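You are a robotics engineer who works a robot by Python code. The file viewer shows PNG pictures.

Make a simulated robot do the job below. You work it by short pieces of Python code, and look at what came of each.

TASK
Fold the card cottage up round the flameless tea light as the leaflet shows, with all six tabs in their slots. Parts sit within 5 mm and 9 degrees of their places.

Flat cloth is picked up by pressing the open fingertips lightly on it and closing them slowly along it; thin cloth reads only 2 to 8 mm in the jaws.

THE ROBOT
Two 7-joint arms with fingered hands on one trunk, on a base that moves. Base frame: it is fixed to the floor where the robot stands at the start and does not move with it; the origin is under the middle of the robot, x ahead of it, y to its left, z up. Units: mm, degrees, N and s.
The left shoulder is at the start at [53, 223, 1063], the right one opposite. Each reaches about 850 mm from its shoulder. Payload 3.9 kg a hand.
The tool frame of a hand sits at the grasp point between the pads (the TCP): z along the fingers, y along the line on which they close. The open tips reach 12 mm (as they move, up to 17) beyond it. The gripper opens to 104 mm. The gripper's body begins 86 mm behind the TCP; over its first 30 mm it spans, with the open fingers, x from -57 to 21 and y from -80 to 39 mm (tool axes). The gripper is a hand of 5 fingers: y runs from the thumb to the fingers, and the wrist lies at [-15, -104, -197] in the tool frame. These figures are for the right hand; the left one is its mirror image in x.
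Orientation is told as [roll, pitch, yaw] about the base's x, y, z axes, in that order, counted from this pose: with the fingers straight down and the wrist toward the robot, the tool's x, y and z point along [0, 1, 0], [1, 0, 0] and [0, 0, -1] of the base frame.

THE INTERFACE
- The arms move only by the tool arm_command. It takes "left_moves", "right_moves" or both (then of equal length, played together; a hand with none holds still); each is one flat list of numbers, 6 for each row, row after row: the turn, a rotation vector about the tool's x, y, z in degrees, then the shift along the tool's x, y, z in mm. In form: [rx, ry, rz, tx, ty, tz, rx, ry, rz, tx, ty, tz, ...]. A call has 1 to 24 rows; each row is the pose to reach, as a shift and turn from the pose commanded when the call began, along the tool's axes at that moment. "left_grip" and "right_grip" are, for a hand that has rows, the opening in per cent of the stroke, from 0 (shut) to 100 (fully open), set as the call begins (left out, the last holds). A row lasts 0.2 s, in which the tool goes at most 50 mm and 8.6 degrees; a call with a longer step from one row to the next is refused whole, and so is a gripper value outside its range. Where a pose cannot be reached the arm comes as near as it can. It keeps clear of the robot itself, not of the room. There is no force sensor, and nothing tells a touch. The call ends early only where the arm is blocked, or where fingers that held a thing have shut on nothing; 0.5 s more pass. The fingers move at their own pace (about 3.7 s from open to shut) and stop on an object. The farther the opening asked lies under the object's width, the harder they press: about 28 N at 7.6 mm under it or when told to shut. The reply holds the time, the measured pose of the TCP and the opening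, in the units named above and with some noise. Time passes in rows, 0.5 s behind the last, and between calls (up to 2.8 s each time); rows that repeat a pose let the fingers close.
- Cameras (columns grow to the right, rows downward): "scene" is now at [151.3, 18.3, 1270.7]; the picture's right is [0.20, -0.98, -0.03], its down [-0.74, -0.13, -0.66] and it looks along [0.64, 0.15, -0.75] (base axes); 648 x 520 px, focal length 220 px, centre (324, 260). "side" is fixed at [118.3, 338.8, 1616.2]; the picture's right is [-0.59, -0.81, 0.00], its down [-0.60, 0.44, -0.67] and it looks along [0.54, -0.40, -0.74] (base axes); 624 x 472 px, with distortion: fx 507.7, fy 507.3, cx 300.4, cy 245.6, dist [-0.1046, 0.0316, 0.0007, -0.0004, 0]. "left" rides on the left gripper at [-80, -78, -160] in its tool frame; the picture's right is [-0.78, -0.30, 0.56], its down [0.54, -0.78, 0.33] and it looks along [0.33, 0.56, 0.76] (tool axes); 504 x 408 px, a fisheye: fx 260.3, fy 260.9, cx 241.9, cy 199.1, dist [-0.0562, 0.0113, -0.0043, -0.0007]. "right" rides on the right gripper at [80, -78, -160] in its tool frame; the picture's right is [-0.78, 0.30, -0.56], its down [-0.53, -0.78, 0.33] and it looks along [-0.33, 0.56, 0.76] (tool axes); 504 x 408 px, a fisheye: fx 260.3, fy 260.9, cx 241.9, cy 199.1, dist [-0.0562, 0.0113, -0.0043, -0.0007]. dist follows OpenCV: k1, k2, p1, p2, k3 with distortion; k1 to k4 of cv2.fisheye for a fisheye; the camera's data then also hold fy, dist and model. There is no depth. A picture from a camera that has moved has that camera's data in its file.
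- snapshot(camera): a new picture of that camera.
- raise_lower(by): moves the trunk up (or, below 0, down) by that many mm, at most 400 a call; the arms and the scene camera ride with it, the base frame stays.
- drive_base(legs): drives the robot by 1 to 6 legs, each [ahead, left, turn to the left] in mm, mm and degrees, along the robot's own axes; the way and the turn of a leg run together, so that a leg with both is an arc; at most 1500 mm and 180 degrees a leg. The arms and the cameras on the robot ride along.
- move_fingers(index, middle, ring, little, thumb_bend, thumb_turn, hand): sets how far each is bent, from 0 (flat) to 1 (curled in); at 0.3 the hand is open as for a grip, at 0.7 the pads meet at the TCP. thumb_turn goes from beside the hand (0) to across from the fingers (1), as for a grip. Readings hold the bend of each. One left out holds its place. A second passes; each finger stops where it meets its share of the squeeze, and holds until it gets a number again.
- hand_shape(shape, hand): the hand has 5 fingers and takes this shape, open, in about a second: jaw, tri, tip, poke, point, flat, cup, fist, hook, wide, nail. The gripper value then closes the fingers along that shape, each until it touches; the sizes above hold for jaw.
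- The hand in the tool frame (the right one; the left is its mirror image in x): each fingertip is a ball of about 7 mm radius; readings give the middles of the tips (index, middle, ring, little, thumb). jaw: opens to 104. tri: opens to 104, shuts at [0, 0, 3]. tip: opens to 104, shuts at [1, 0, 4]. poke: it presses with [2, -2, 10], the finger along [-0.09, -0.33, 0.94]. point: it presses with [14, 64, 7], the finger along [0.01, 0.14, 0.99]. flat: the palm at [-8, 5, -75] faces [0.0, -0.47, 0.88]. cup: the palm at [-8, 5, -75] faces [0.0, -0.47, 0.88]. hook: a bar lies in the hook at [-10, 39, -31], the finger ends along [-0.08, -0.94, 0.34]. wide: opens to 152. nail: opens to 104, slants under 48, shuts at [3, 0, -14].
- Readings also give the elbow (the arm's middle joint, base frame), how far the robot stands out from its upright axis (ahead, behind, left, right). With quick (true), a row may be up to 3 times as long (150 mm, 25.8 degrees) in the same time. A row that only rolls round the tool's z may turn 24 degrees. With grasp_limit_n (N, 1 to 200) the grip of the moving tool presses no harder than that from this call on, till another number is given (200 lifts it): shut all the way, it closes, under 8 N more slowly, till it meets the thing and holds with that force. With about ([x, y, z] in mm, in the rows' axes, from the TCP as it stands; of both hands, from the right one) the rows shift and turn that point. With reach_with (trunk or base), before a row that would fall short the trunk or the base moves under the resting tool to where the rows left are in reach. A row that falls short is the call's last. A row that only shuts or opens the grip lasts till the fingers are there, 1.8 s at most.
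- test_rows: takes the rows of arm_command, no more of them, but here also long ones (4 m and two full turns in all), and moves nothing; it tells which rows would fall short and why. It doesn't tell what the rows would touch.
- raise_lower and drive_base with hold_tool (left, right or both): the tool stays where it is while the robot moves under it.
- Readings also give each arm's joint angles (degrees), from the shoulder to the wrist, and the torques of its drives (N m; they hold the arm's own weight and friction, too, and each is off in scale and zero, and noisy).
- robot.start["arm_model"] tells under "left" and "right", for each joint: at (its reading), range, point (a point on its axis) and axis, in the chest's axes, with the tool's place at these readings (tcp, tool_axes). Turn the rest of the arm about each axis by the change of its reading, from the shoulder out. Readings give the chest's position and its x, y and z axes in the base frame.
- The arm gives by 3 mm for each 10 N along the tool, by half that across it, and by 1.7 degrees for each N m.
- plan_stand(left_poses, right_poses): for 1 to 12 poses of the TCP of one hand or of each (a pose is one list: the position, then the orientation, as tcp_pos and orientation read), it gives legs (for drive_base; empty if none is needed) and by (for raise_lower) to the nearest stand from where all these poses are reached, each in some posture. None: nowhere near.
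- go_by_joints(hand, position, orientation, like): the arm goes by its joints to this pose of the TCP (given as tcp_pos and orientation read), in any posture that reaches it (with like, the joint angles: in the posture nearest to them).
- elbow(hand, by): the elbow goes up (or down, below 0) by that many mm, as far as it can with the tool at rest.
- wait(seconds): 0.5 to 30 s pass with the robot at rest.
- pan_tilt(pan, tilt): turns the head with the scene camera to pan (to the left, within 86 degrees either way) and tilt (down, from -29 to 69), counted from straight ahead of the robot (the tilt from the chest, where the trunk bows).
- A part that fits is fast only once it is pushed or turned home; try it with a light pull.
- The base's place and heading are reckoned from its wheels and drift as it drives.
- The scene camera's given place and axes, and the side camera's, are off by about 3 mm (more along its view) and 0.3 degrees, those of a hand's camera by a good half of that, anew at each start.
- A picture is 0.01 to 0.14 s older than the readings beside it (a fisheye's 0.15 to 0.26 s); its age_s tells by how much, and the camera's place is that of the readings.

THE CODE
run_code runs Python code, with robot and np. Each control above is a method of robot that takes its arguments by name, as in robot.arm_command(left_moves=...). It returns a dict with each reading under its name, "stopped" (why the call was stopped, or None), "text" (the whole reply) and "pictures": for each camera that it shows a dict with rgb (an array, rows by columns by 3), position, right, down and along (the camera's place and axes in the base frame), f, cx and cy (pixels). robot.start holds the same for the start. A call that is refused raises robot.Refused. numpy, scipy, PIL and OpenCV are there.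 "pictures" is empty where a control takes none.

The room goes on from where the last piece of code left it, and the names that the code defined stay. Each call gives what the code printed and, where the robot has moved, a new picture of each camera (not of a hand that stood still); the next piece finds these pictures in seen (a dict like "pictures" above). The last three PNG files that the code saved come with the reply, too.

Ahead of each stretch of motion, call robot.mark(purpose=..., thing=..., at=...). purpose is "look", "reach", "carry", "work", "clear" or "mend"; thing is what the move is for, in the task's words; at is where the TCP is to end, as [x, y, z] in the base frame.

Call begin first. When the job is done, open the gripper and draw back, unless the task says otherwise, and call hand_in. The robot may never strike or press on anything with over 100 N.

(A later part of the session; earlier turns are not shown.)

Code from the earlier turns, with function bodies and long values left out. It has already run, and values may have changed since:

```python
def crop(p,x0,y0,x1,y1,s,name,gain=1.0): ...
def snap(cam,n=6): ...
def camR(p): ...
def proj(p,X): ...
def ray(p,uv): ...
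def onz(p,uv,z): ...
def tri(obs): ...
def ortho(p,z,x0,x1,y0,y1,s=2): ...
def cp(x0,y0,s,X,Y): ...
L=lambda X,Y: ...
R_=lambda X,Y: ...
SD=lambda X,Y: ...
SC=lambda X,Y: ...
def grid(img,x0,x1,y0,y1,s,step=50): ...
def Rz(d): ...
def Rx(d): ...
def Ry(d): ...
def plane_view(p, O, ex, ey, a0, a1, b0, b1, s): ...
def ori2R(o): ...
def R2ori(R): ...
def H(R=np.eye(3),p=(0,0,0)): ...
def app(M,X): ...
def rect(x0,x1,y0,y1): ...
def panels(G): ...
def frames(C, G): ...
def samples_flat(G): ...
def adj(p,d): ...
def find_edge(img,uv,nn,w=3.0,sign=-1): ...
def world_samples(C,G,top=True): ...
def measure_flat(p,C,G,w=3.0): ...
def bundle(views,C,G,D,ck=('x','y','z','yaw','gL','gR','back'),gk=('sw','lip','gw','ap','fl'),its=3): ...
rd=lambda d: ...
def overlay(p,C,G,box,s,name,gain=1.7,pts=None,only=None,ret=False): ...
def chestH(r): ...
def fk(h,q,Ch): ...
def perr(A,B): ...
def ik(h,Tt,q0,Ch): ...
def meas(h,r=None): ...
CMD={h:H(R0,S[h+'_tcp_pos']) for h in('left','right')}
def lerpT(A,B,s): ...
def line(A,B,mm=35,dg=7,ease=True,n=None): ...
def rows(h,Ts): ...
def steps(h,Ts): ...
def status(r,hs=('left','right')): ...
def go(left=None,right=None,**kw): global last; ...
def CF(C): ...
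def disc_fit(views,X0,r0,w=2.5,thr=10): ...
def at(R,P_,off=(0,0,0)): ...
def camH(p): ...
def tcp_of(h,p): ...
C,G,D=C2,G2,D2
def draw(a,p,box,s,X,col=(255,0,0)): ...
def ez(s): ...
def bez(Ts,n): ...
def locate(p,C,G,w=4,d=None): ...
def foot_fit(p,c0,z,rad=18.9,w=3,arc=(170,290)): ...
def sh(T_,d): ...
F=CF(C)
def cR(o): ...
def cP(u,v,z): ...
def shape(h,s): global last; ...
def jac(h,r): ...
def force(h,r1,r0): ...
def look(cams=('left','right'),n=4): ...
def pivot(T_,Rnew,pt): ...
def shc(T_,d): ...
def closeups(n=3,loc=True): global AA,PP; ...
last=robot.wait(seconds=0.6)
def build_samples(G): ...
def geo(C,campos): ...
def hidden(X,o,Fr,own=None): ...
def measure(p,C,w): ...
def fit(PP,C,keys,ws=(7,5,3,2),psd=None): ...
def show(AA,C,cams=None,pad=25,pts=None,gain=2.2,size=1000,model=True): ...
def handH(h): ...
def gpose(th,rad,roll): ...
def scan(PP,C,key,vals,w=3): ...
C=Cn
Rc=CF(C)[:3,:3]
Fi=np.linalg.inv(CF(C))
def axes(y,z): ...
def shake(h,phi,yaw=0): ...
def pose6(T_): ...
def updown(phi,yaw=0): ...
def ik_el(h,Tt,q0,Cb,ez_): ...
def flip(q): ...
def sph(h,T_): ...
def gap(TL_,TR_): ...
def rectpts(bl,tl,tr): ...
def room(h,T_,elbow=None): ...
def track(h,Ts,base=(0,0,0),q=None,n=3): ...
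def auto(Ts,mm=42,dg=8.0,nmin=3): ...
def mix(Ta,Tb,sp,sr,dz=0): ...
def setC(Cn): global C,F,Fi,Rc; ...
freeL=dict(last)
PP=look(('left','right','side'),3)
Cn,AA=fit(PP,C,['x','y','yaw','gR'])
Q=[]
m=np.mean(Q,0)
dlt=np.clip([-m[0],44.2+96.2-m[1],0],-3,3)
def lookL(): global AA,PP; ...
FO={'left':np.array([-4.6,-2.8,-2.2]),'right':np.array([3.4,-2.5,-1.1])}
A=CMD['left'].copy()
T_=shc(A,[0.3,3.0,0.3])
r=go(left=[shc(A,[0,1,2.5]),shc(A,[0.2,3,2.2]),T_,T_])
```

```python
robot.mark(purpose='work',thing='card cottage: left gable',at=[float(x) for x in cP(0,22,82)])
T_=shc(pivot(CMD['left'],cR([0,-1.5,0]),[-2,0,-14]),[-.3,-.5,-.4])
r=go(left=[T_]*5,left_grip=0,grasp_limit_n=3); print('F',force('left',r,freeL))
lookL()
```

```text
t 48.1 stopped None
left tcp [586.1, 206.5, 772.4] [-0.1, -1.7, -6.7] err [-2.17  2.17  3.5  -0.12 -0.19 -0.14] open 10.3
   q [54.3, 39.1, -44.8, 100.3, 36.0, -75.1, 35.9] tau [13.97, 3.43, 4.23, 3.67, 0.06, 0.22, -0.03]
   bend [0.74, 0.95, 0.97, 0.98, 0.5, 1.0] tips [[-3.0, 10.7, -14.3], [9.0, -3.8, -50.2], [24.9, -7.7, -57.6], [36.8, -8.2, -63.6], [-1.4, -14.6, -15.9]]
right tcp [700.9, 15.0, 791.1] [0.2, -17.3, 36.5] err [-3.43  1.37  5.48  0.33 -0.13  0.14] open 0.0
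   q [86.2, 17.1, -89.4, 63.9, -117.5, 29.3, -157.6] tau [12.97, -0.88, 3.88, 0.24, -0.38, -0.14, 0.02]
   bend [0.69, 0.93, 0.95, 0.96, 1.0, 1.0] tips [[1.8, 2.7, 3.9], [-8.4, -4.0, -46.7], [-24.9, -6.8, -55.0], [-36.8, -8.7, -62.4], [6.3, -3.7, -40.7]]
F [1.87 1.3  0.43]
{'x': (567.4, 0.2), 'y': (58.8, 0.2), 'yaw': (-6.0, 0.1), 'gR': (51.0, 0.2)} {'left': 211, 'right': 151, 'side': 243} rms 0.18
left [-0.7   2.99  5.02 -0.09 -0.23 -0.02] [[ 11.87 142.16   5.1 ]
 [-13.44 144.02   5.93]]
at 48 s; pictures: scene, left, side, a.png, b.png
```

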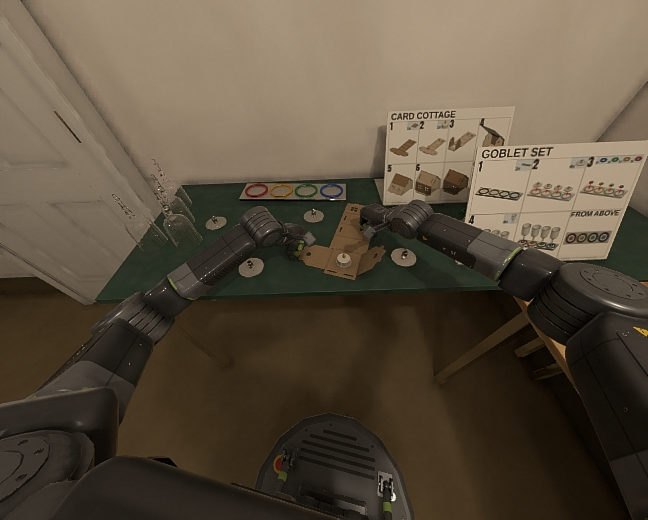

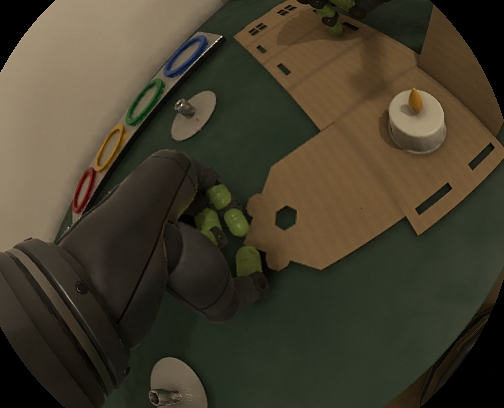

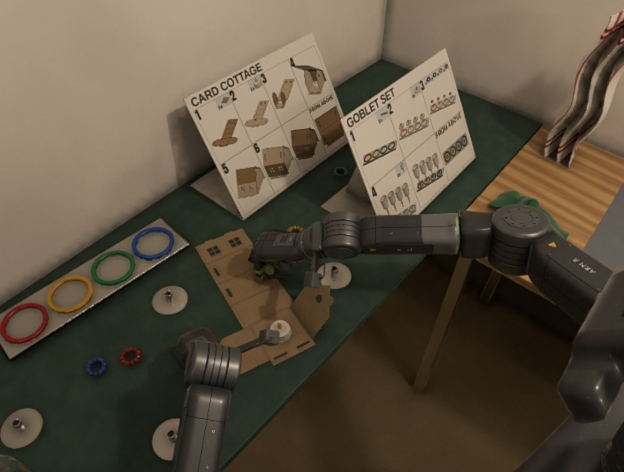

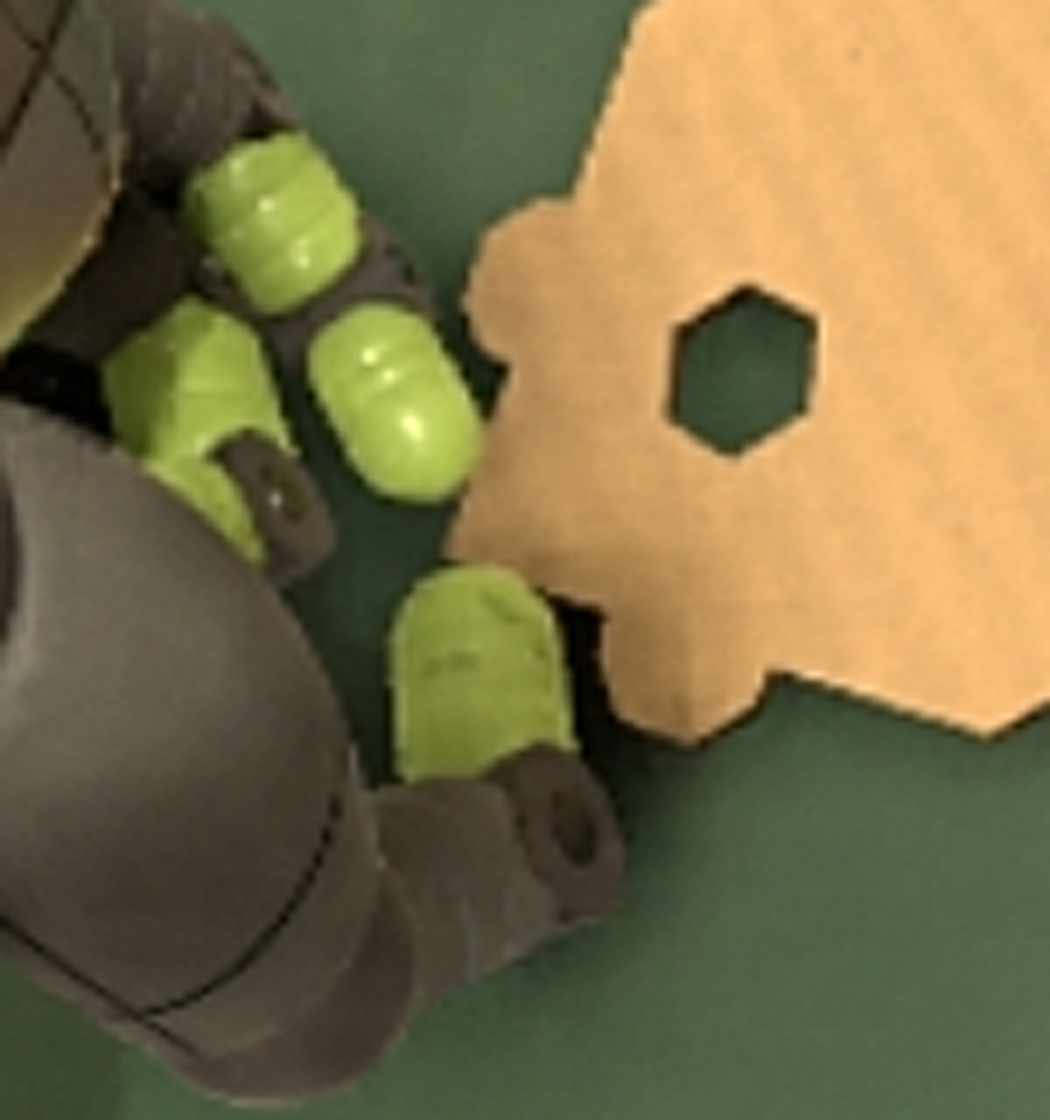

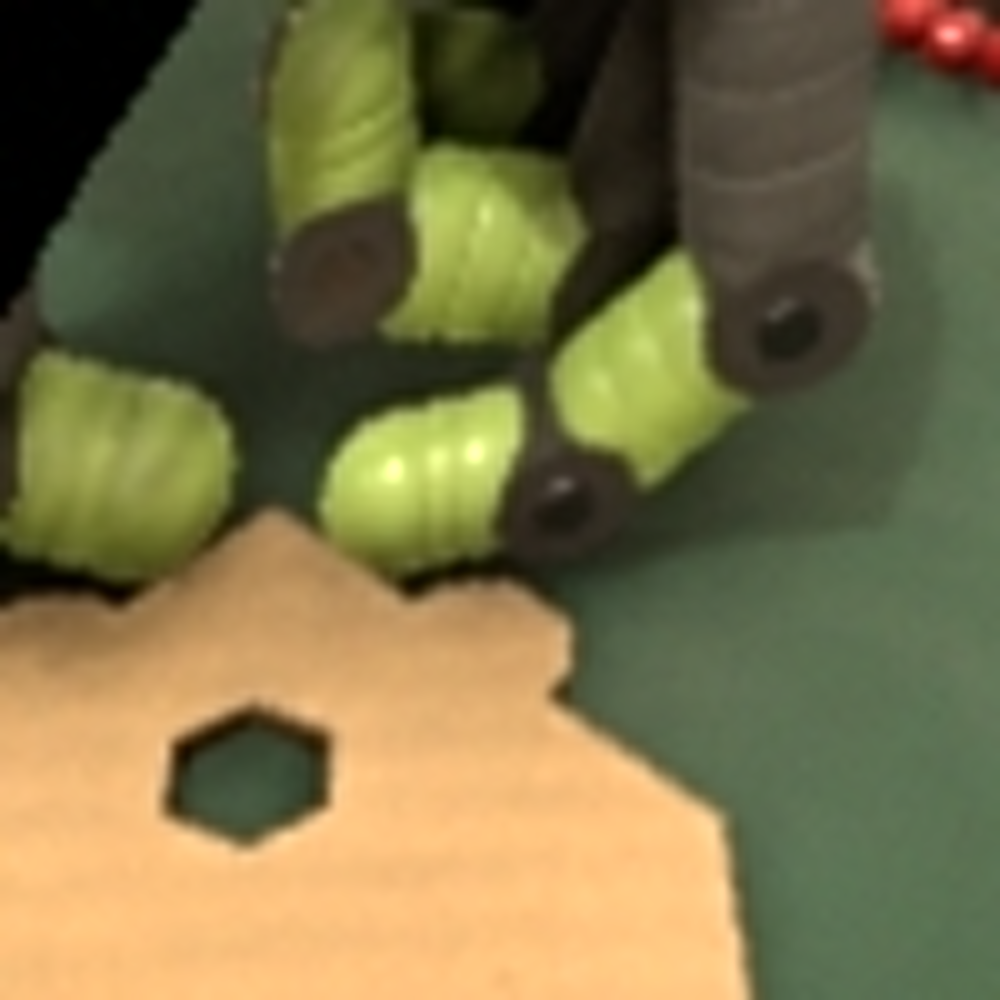

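```python
Hh_=handH('left'); PTL=np.array(last['left_fingertips'])[[0,4]].mean(0)+FO['left']+[-4.5,0,6.0]; c0=app(Fi@Hh_,PTL); print(c0)
offL=CMD['left'][:3,3]-Hh_[:3,3]; rad0=c0[1]-G['b']; RL0=CMD['left'][:3,:3].copy(); FL=F.copy()
def gposeL(th,rad,roll,dz):
    t=np.radians(th); R=Rc@Rx(roll)@Rc.T@RL0
    return sh(at(R,app(FL,[c0[0],G['b']+rad*np.cos(t),rad*np.sin(t)]),PTL),offL+[0,0,dz])
path=[gposeL(t,rad0-min(.8,t*.08),t*.25,min(2.5,t*.8)) for t in(1.5,5,10,16,22,28,33,35)]; print(steps('left',path))
r=go(left=path,grasp_limit_n=2); print('F',force('left',r,freeL))
PP=look(('left','right','side'),2); C['gL']=33
C['gL']=scan(PP,C,'gL',list(range(0,40,4)))
Cn,AA=fit(PP,C,['x','y','yaw','gR','gL']); show(AA,Cn,['left','right'])
print(app(np.linalg.inv(frames(Cn,G)['gL'])@handH('left'),PTL),perr(handH('left'),CMD['left']))
```

```text
[ -0.65 138.58  -0.48]
(8, np.float64(10.0), np.float64(1.5))
t 50.4 stopped stopped in row 7 (left hand): the held thing left the tool; the commanded pose is now the measured one
left tcp [585.0, 191.6, 825.3] [7.6, -1.4, -6.7] err [-1.53  3.32 -2.09 -1.14  0.13  0.05] open 0.1
   q [62.9, 36.0, -48.8, 103.5, 33.5, -87.6, 37.1] tau [16.72, 3.36, 5.9, 3.49, -0.52, 0.35, -0.03]
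   bend [0.76, 0.95, 0.97, 0.98, 0.5, 1.0] tips [[-4.6, 4.7, -13.0], [8.8, -4.0, -50.7], [25.0, -6.2, -58.5], [36.8, -8.2, -63.6], [-3.4, -8.4, -14.9]]
right tcp [701.8, 14.1, 791.8] [0.2, -17.4, 36.5] err [-2.53  0.47  6.18  0.39 -0.21  0.14] open 0.0
   q [86.3, 17.2, -89.4, 64.1, -117.6, 29.4, -157.4] tau [15.95, -0.52, 5.21, 1.07, -0.44, -0.55, 0.17]
   bend [0.68, 0.93, 0.95, 0.96, 1.0, 1.0] tips [[1.8, 2.7, 3.9], [-8.4, -4.0, -46.7], [-24.9, -6.8, -55.0], [-36.8, -8.7, -62.4], [6.3, -3.7, -40.7]]
time: 50.4
left_tcp_pos: [585.0, 191.6, 825.3]
left_orientation: [7.6, -1.4, -6.7]
left_opening: 0.1
left_shape: nail
left_bend: [0.76, 0.95, 0.97, 0.98, 0.5, 1.0]
left_fingertips: [[-4.6, 4.7, -13.0], [8.8, -4.0, -50.7], [25.0, -6.2, -58.5], [36.8, -8.2, -63.6], [-3.4, -8.4, -14.9]]
left_joint angles: [62.9, 36.0, -48.8, 103.5, 33.5, -87.6, 37.1]
left_joint torques: [16.72, 3.36, 5.9, 3.49, -0.52, 0.35, -0.03]
left_elbow: [283.9, 402.2, 912.3]
right_tcp_pos: [701.8, 14.1, 791.8]
right_orientation: [0.2, -17.4, 36.5]
right_opening: 0.0
right_shape: poke
right_bend: [0.68, 0.93, 0.95, 0.96, 1.0, 1.0]
right_fingertips: [[1.8, 2.7, 3.9], [-8.4, -4.0, -46.7], [-24.9, -6.8, -55.0], [-36.8, -8.7, -62.4], [6.3, -3.7, -40.7]]
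right_joint angles: [86.3, 17.2, -89.4, 64.1, -117.6, 29.4, -157.4]
right_joint torques: [15.95, -0.52, 5.21, 1.07, -0.44, -0.55, 0.17]
right_elbow: [364.9, -301.6, 995.4]
left joints allow a turn about the tool's z of: [150.0, -50.0]
trunk travel left (down, up): [-186.0, 205.0]
robot x, y, heading: [0.5, -2.3, -0.0]
stands out: [743.0, 419.0, 483.0, 368.0]
chest position: [15.0, -0.5, 1069.1]
chest axes: [[0.9882, -0.0001, -0.1529], [0.0, 1.0, -0.0006], [0.1529, 0.0006, 0.9882]]
head pan, tilt: [11.6, 40.4]
stopped in row 7 (left hand): the held thing left the tool; the commanded pose is now the measured one
F [ 0.83  0.02 -2.89]
[(0, 99), (4, 58), (8, 42), (12, 33), (16, 29), (20, 23), (24, 20), (28, 17), (32, 15), (36, 12)]
{'x': (567.5, 0.2), 'y': (57.5, 0.3), 'yaw': (-5.4, 0.1), 'gR': (50.9, 0.2), 'gL': (0.2, 0.2)} {'left': 228, 'right': 150, 'side': 207} rms 0.17
[80.37  0.08 49.25] [-0.94  5.08 -1.84 -1.06  0.24 -0.01]
at 50 s; pictures: scene, left, side, a.png, b.png
```

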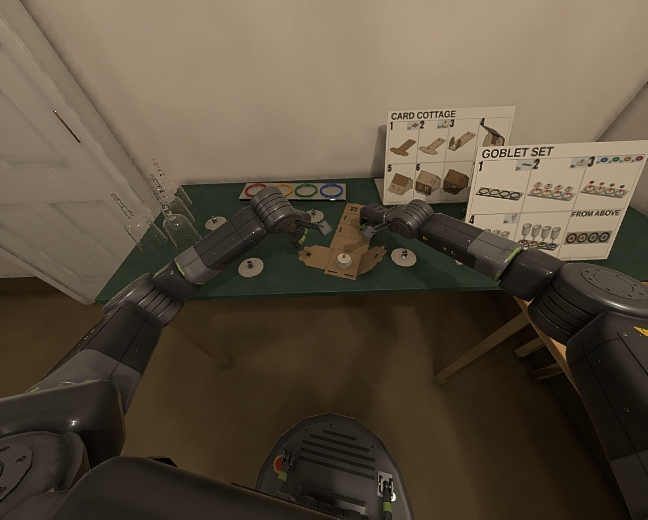

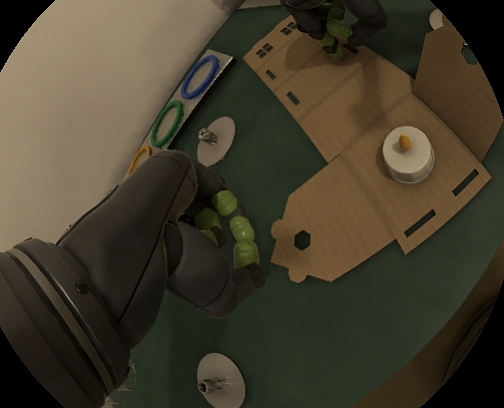

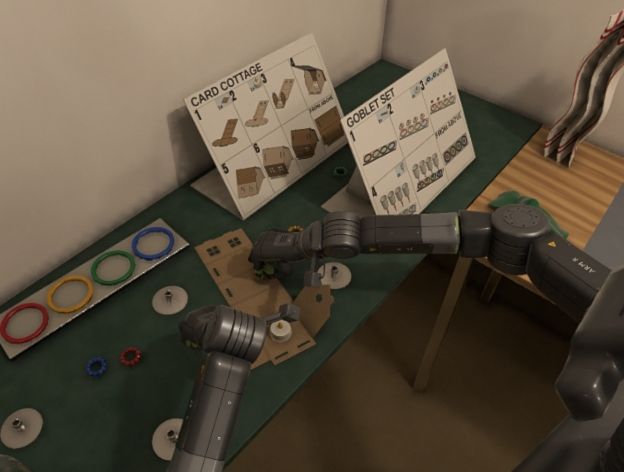

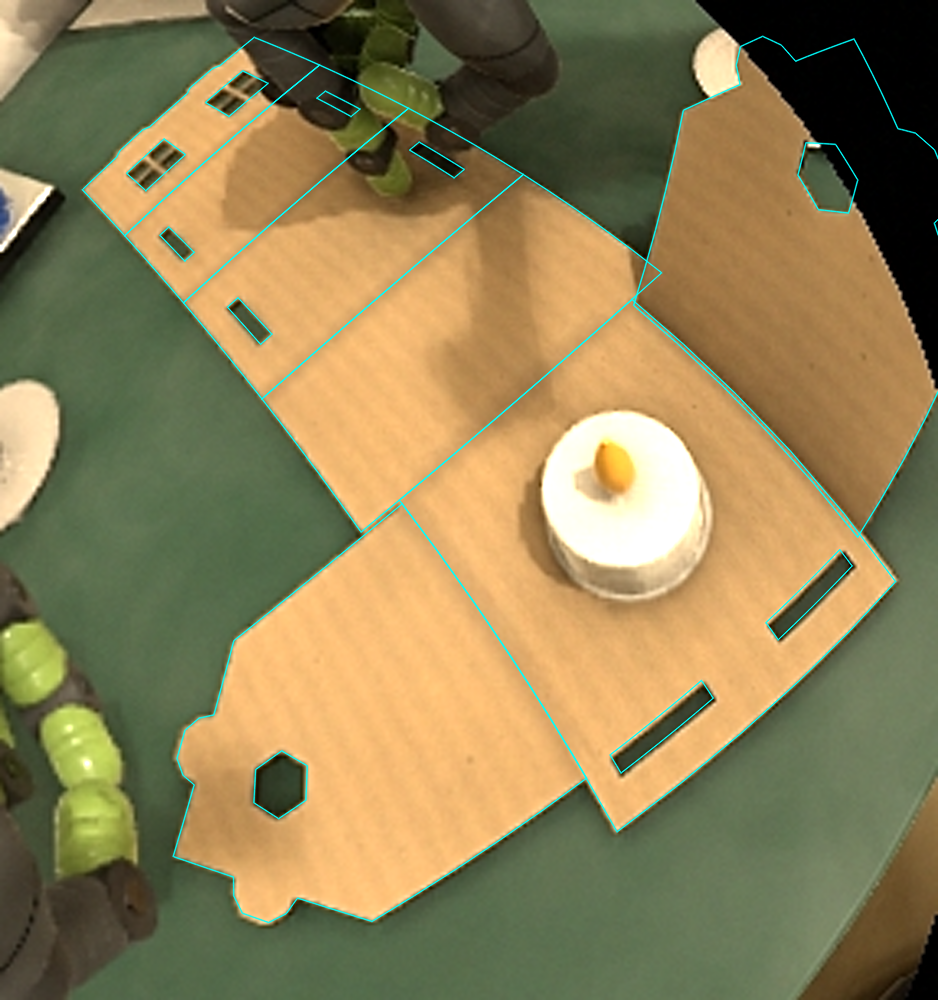

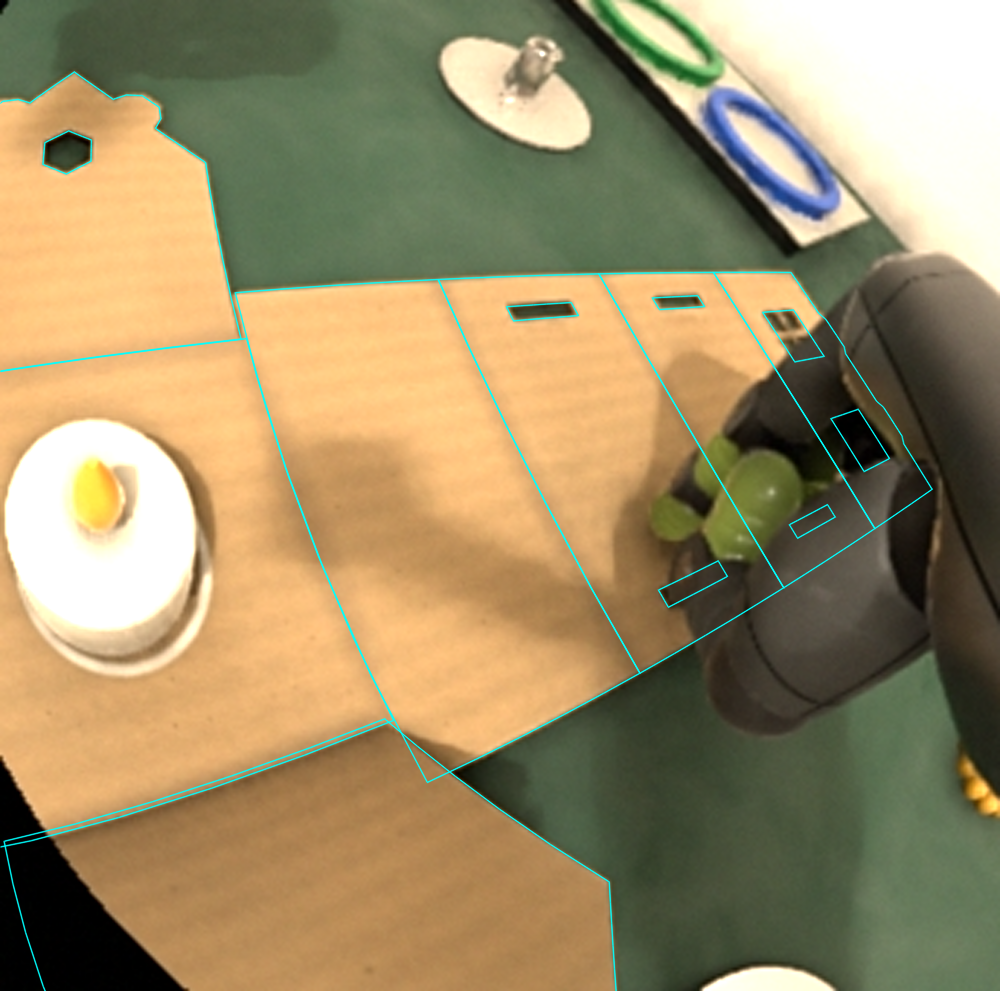

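```python
setC(Cn); C['gL']=0.
for h in CMD: CMD[h]=meas(h)
freeR=dict(last)
def tipsW(h,idx=(0,4)): return app(handH(h),np.array(last[h+'_fingertips'])[list(idx)]+FO[h])
def aim(h,Rw,Pw,pt):
    # commanded pose that puts tool point pt (finger frame) at Pw, by the last camera fix
    off=CMD[h][:3,3]-app(handH(h),FO[h]); return sh(at(Rw,Pw,pt),off)
print(CMD['left'][:3,3]-app(handH('left'),FO['left']))
T_=aim('left',cR([0,-1.5,0]),cP(0,44.2+96.5,9.5),[-2,0,-14.3])
robot.mark(purpose='mend',thing='card cottage: left gable',at=[float(x) for x in T_[:3,3]-[0,0,5]])
A=CMD['left'].copy(); B=CMD['right'].copy()
r=go(left=bez([A,sh(T_,[0,0,25]),T_],6),right=bez([B,sh(B,[0,0,-7.5])],4),left_grip=24,grasp_limit_n=200)
print('F',force('right',r,freeR)); freeL=dict(last)
lookL()
```

```text
[ 2.79  2.72 -1.76]
t 52.0 stopped None
left tcp [582.3, 201.3, 778.1] [0.4, -1.7, -5.1] err [-1.84 -0.95 -0.92  0.38 -0.24  0.33] open 24.6
   q [55.0, 39.0, -45.5, 101.6, 35.1, -77.2, 38.3] tau [15.83, 4.37, 5.68, 3.93, -0.49, 0.63, -0.08]
   bend [0.71, 0.93, 0.95, 0.96, 0.5, 1.0] tips [[-2.7, 19.9, -13.6], [9.6, -3.7, -47.1], [25.4, -6.8, -56.2], [36.4, -8.5, -61.5], [-3.2, -20.0, -14.8]]
right tcp [702.3, 14.3, 791.3] [0.4, -18.1, 36.5] err [ 0.5   0.2   7.    0.57 -0.45  0.06] open 0.0
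   q [85.9, 17.1, -89.3, 63.6, -117.7, 28.4, -157.6] tau [9.11, -0.52, 1.75, 0.21, -0.23, 0.86, -0.09]
   bend [0.69, 0.93, 0.95, 0.96, 1.0, 1.0] tips [[1.8, 2.7, 3.9], [-8.4, -4.0, -46.7], [-24.9, -6.8, -55.0], [-36.8, -8.7, -62.4], [6.3, -3.7, -40.7]]
F [-0.36 -0.42  9.87]
{'x': (567.5, 0.2), 'y': (57.5, 0.2), 'yaw': (-5.4, 0.1), 'gR': (51.1, 0.2)} {'left': 220, 'right': 151, 'side': 235} rms 0.19
left [-0.77  1.53  1.65  0.24 -0.15  0.17] [[ 18.69 139.76  11.35]
 [-21.22 139.14  11.41]]
at 52 s; pictures: scene, left, side, a.png, b.png
```

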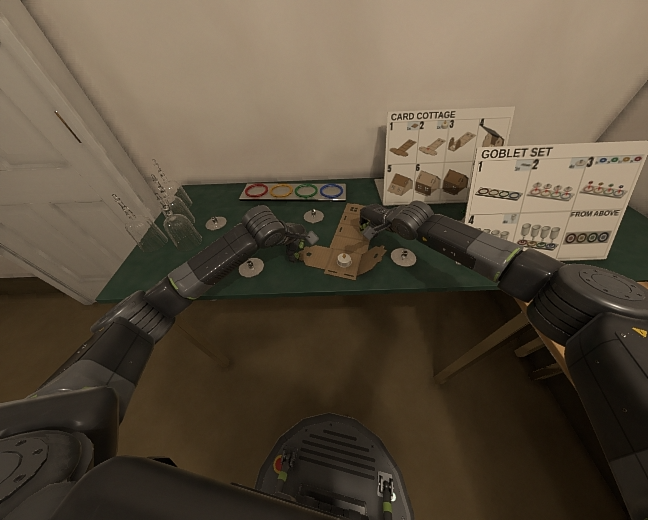

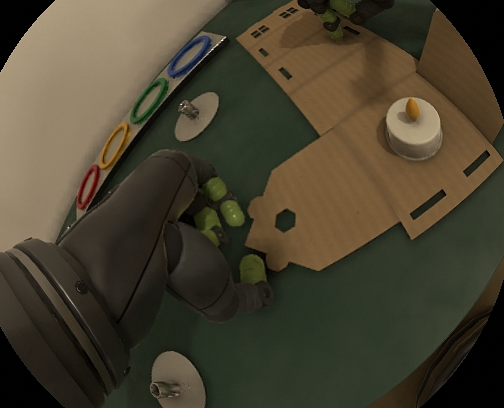

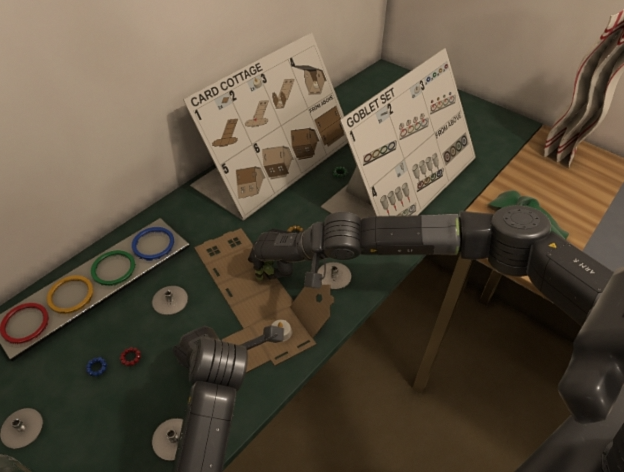

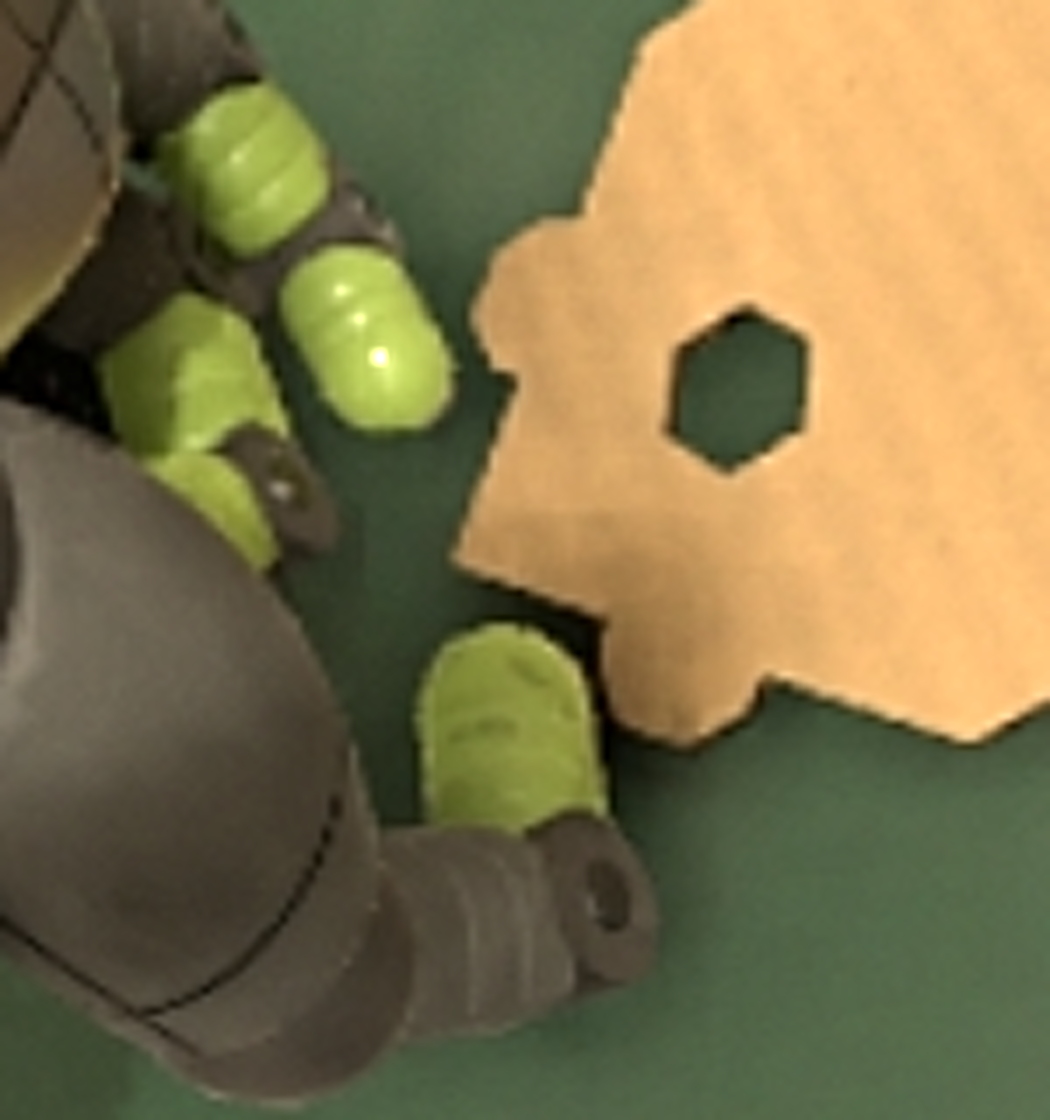

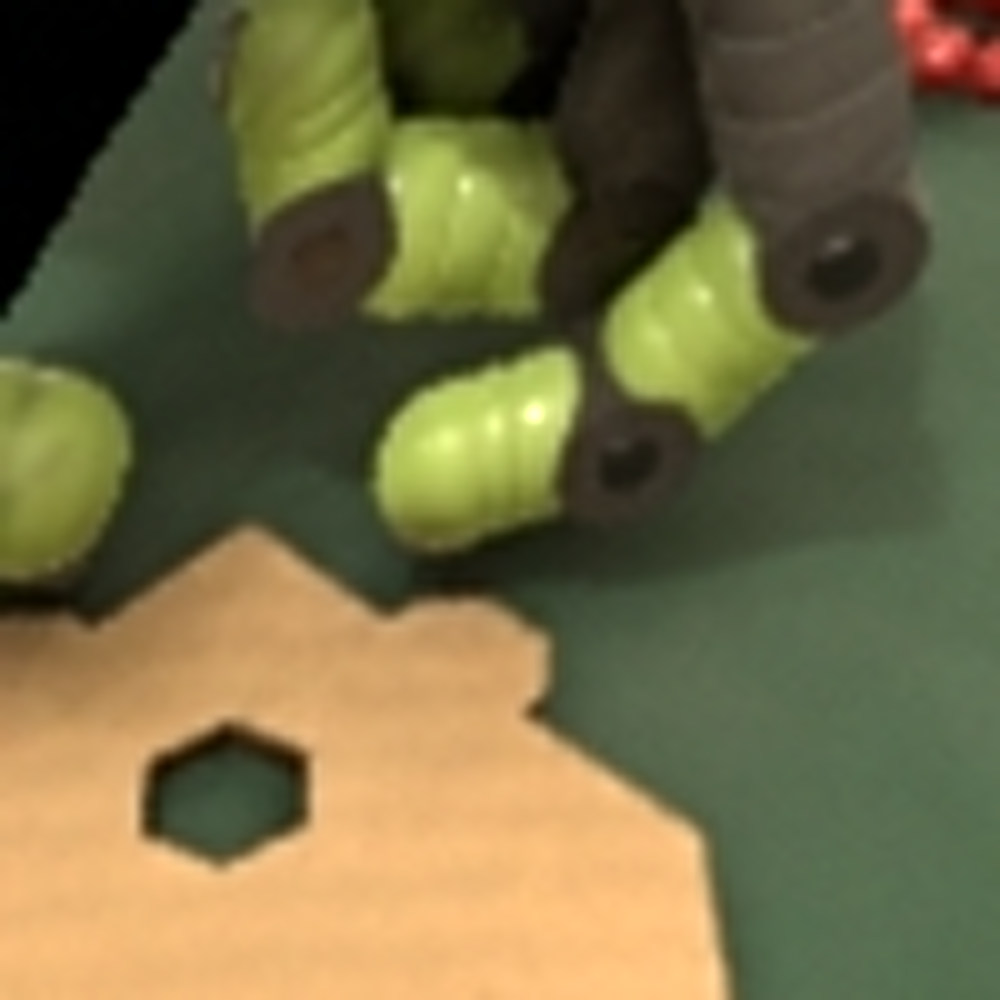

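```python
A=CMD['left'].copy(); T_=shc(A,[1.3,1.0,-8.5])
r=go(left=[shc(A,[1.3,1.0,-3.5]),T_,T_],right=[sh(CMD['right'],[0,0,-2.5])]); print('F',force('left',r,freeL),force('right',r,freeR))
T_=shc(T_,[0,-.7,0])
r=go(left=[T_]*4,left_grip=0,grasp_limit_n=5); print('F',force('left',r,freeL),force('right',r,freeR))
lookL()
```

```text
t 53.1 stopped None
left tcp [584.7, 203.4, 773.1] [0.4, -1.8, -5.2] err [-0.83  0.28  2.58  0.37 -0.34  0.23] open 25.0
   q [54.6, 38.7, -45.7, 100.7, 34.7, -76.1, 38.0] tau [14.1, 3.67, 4.28, 2.43, -0.36, 0.32, -0.12]
   bend [0.71, 0.93, 0.95, 0.96, 0.5, 1.0] tips [[-2.7, 19.9, -13.6], [9.6, -3.7, -47.1], [25.4, -6.8, -56.2], [36.4, -8.5, -61.5], [-3.2, -20.0, -14.8]]
right tcp [702.4, 15.1, 790.4] [0.5, -18.1, 36.3] err [ 0.6   1.    8.6   0.65 -0.39 -0.11] open 0.0
   q [85.8, 16.8, -89.3, 63.1, -117.5, 28.1, -157.9] tau [7.68, -1.02, 0.83, 0.37, -0.26, 1.15, -0.07]
   bend [0.69, 0.93, 0.95, 0.96, 1.0, 1.0] tips [[2.3, 1.6, 3.2], [-8.4, -4.0, -46.7], [-24.9, -6.8, -55.0], [-36.8, -8.7, -62.4], [6.3, -3.7, -40.7]]
F [-1.58  0.22  5.26] [-1.07 -1.33 12.5 ]
t 55.0 stopped None
left tcp [584.8, 203.8, 772.6] [0.2, -2.0, -5.1] err [-0.66  1.37  2.08  0.15 -0.52  0.32] open 10.6
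   q [54.5, 38.8, -45.6, 100.8, 34.5, -76.0, 38.1] tau [13.52, 3.22, 4.09, 3.26, 0.12, 0.54, -0.04]
   bend [0.74, 0.99, 1.0, 1.0, 0.5, 1.0] tips [[-3.1, 10.9, -13.9], [8.6, -4.4, -56.3], [25.3, -7.3, -63.1], [36.8, -6.7, -69.3], [-2.0, -14.5, -15.7]]
right tcp [702.3, 15.0, 790.4] [0.3, -18.2, 36.3] err [ 0.5   0.9   8.6   0.55 -0.59 -0.17] open 0.0
   q [85.8, 16.9, -89.3, 63.2, -117.5, 28.2, -157.9] tau [7.99, -1.35, 1.16, 0.43, -0.24, 0.93, -0.03]
   bend [0.69, 0.93, 0.95, 0.96, 1.0, 1.0] tips [[1.7, 3.1, 3.2], [-8.4, -4.0, -46.7], [-24.9, -6.8, -55.0], [-36.8, -8.7, -62.4], [6.3, -3.7, -40.7]]
F [-0.3   2.12  4.76] [-1.7  -2.12 12.17]
{'x': (567.4, 0.2), 'y': (56.6, 0.2), 'yaw': (-5.0, 0.1), 'gR': (51.1, 0.2)} {'left': 210, 'right': 150, 'side': 233} rms 0.18
left [-0.44  2.48  3.72  0.25 -0.49  0.2 ] [[ 12.15 141.51   5.  ]
 [-13.29 142.71   5.93]]
at 55 s; pictures: scene, left, side, a.png, b.png
```

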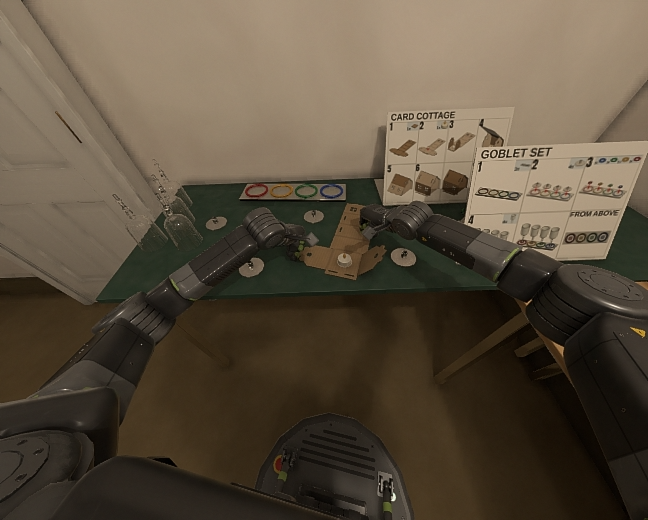

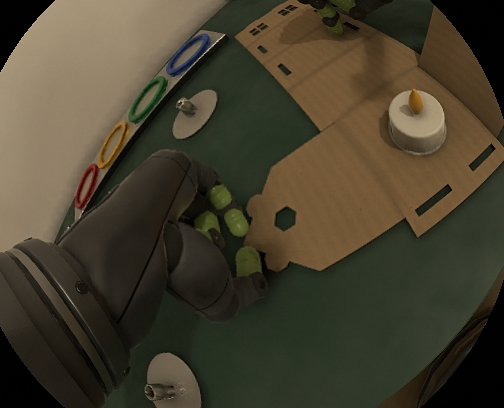

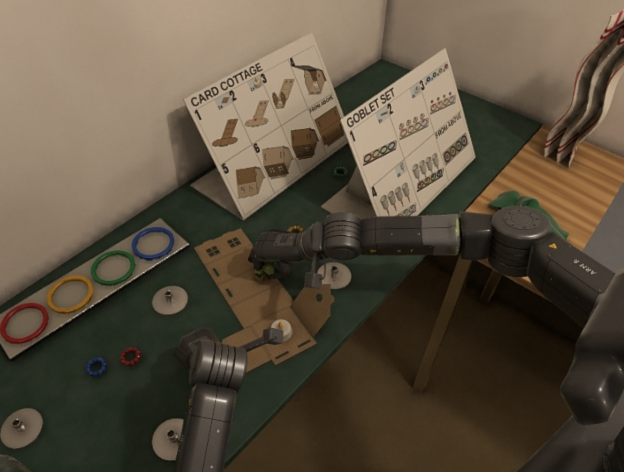

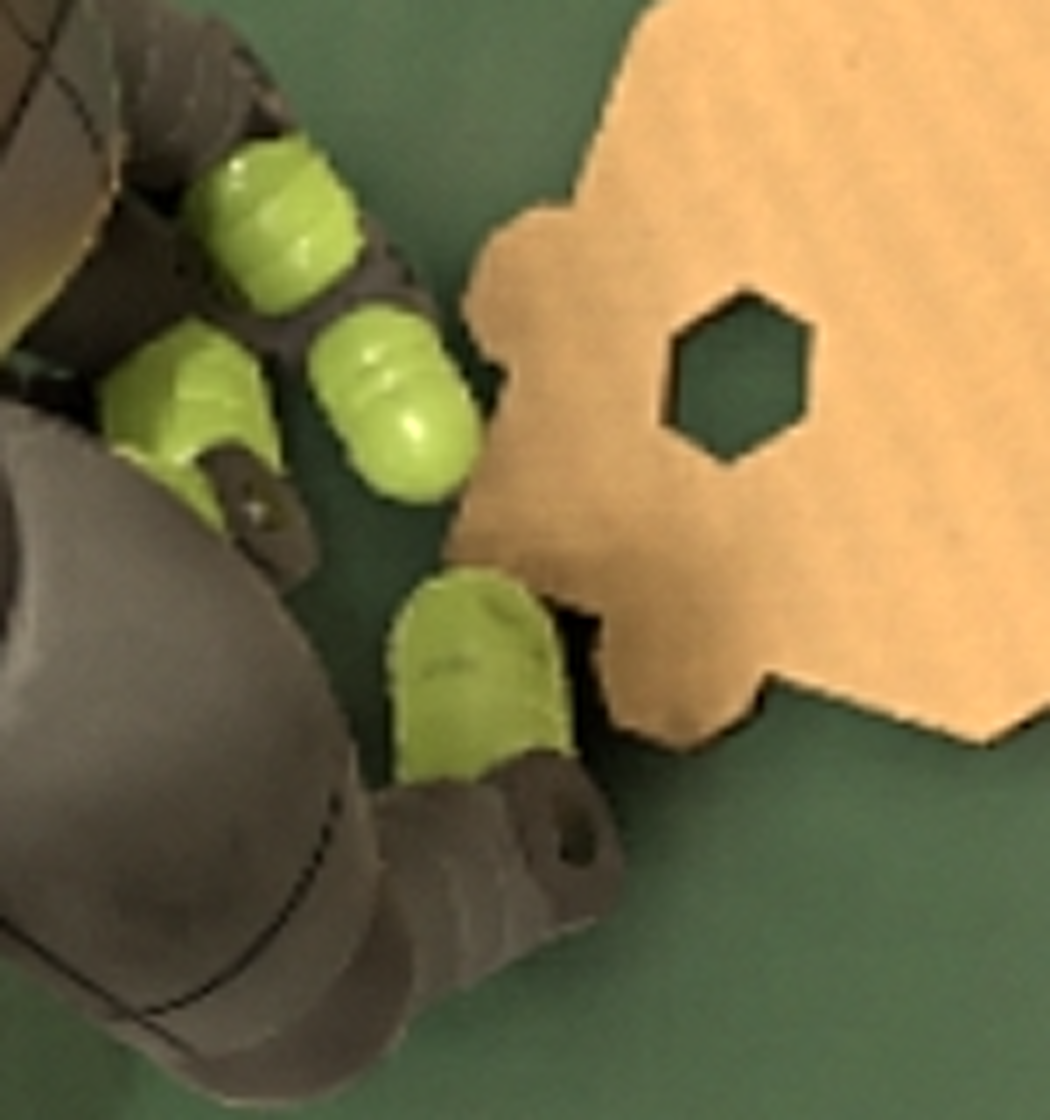

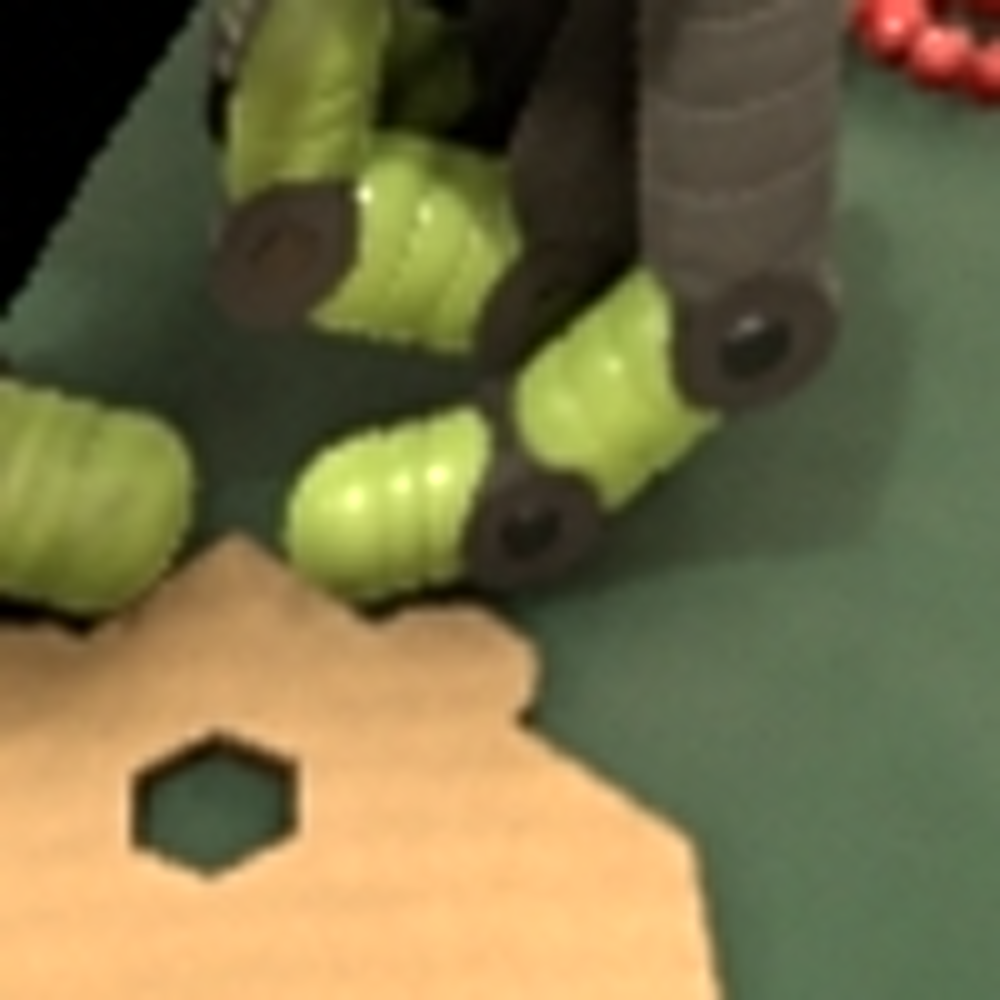

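```python
robot.mark(purpose='work',thing='card cottage: left gable',at=[float(x) for x in cP(0,22,82)])
Hh_=handH('left'); PTL=np.array(last['left_fingertips'])[[0,4]].mean(0)+FO['left']+[-4.5,0,6.0]; c0=app(Fi@Hh_,PTL); print(c0)
offL=app(CMD['left'],PTL)-app(Hh_,PTL); rad0=c0[1]-G['b']; RL0=CMD['left'][:3,:3].copy(); FL=F.copy()
path=[gposeL(t,rad0-min(1.6,.3+t*.1),t*.25,min(2.5,t*.8)) for t in(1.2,4,8,13,18,23,25)]; print(steps('left',path))
r=go(left=path); print('F',force('left',r,freeL),force('right',r,freeR))
PP=look(('left','right','side'),2)
C['gL']=scan(PP,C,'gL',list(range(0,32,4)))
Cn,AA=fit(PP,C,['x','y','yaw','gR','gL']); show(AA,Cn,['left','right'])
print(app(np.linalg.inv(frames(Cn,G)['gL'])@handH('left'),PTL),perr(handH('left'),CMD['left']))
```

```text
[ -0.38 137.64  -0.55]
(7, np.float64(8.3), np.float64(1.3))
t 56.9 stopped None
left tcp [582.4, 195.8, 812.0] [6.5, -1.4, -5.5] err [-2.27  2.43 -1.72  0.25  0.02  0.08] open 4.2
   q [60.7, 36.1, -47.6, 102.8, 32.6, -86.3, 37.6] tau [17.03, 1.14, 5.22, 3.86, -0.15, 0.94, 0.03]
   bend [0.75, 1.0, 1.0, 1.0, 0.5, 1.0] tips [[-3.6, 7.6, -13.8], [7.7, -3.4, -57.1], [24.8, -4.8, -63.3], [36.7, -5.8, -69.8], [-2.4, -12.3, -15.1]]
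right tcp [704.8, 13.8, 791.1] [0.3, -18.2, 36.3] err [ 3.   -0.3   9.3   0.55 -0.59 -0.17] open 0.0
   q [85.8, 16.9, -89.3, 63.2, -117.6, 28.2, -157.8] tau [7.71, -2.32, 0.97, 0.27, -0.17, 0.97, -0.05]
   bend [0.68, 0.93, 0.95, 0.96, 1.0, 1.0] tips [[1.5, 3.5, 4.3], [-8.4, -4.0, -46.7], [-24.9, -6.8, -55.0], [-36.8, -8.7, -62.4], [6.3, -3.7, -40.7]]
F [-1.09  2.66  1.  ] [-2.47 -3.15 13.41]
[(0, 8), (4, 11), (8, 11), (12, 20), (16, 42), (20, 69), (24, 41), (28, 41)]
{'x': (569.3, 0.2), 'y': (52.2, 0.3), 'yaw': (-3.2, 0.1), 'gR': (51.6, 0.3), 'gL': (23.1, 0.2)} {'left': 227, 'right': 152, 'side': 210} rms 0.25
[96.94 -1.98  1.3 ] [ 0.03  3.68  1.62  0.21 -0.16  0.3 ]
at 57 s; pictures: scene, left, side, a.png, b.png
```

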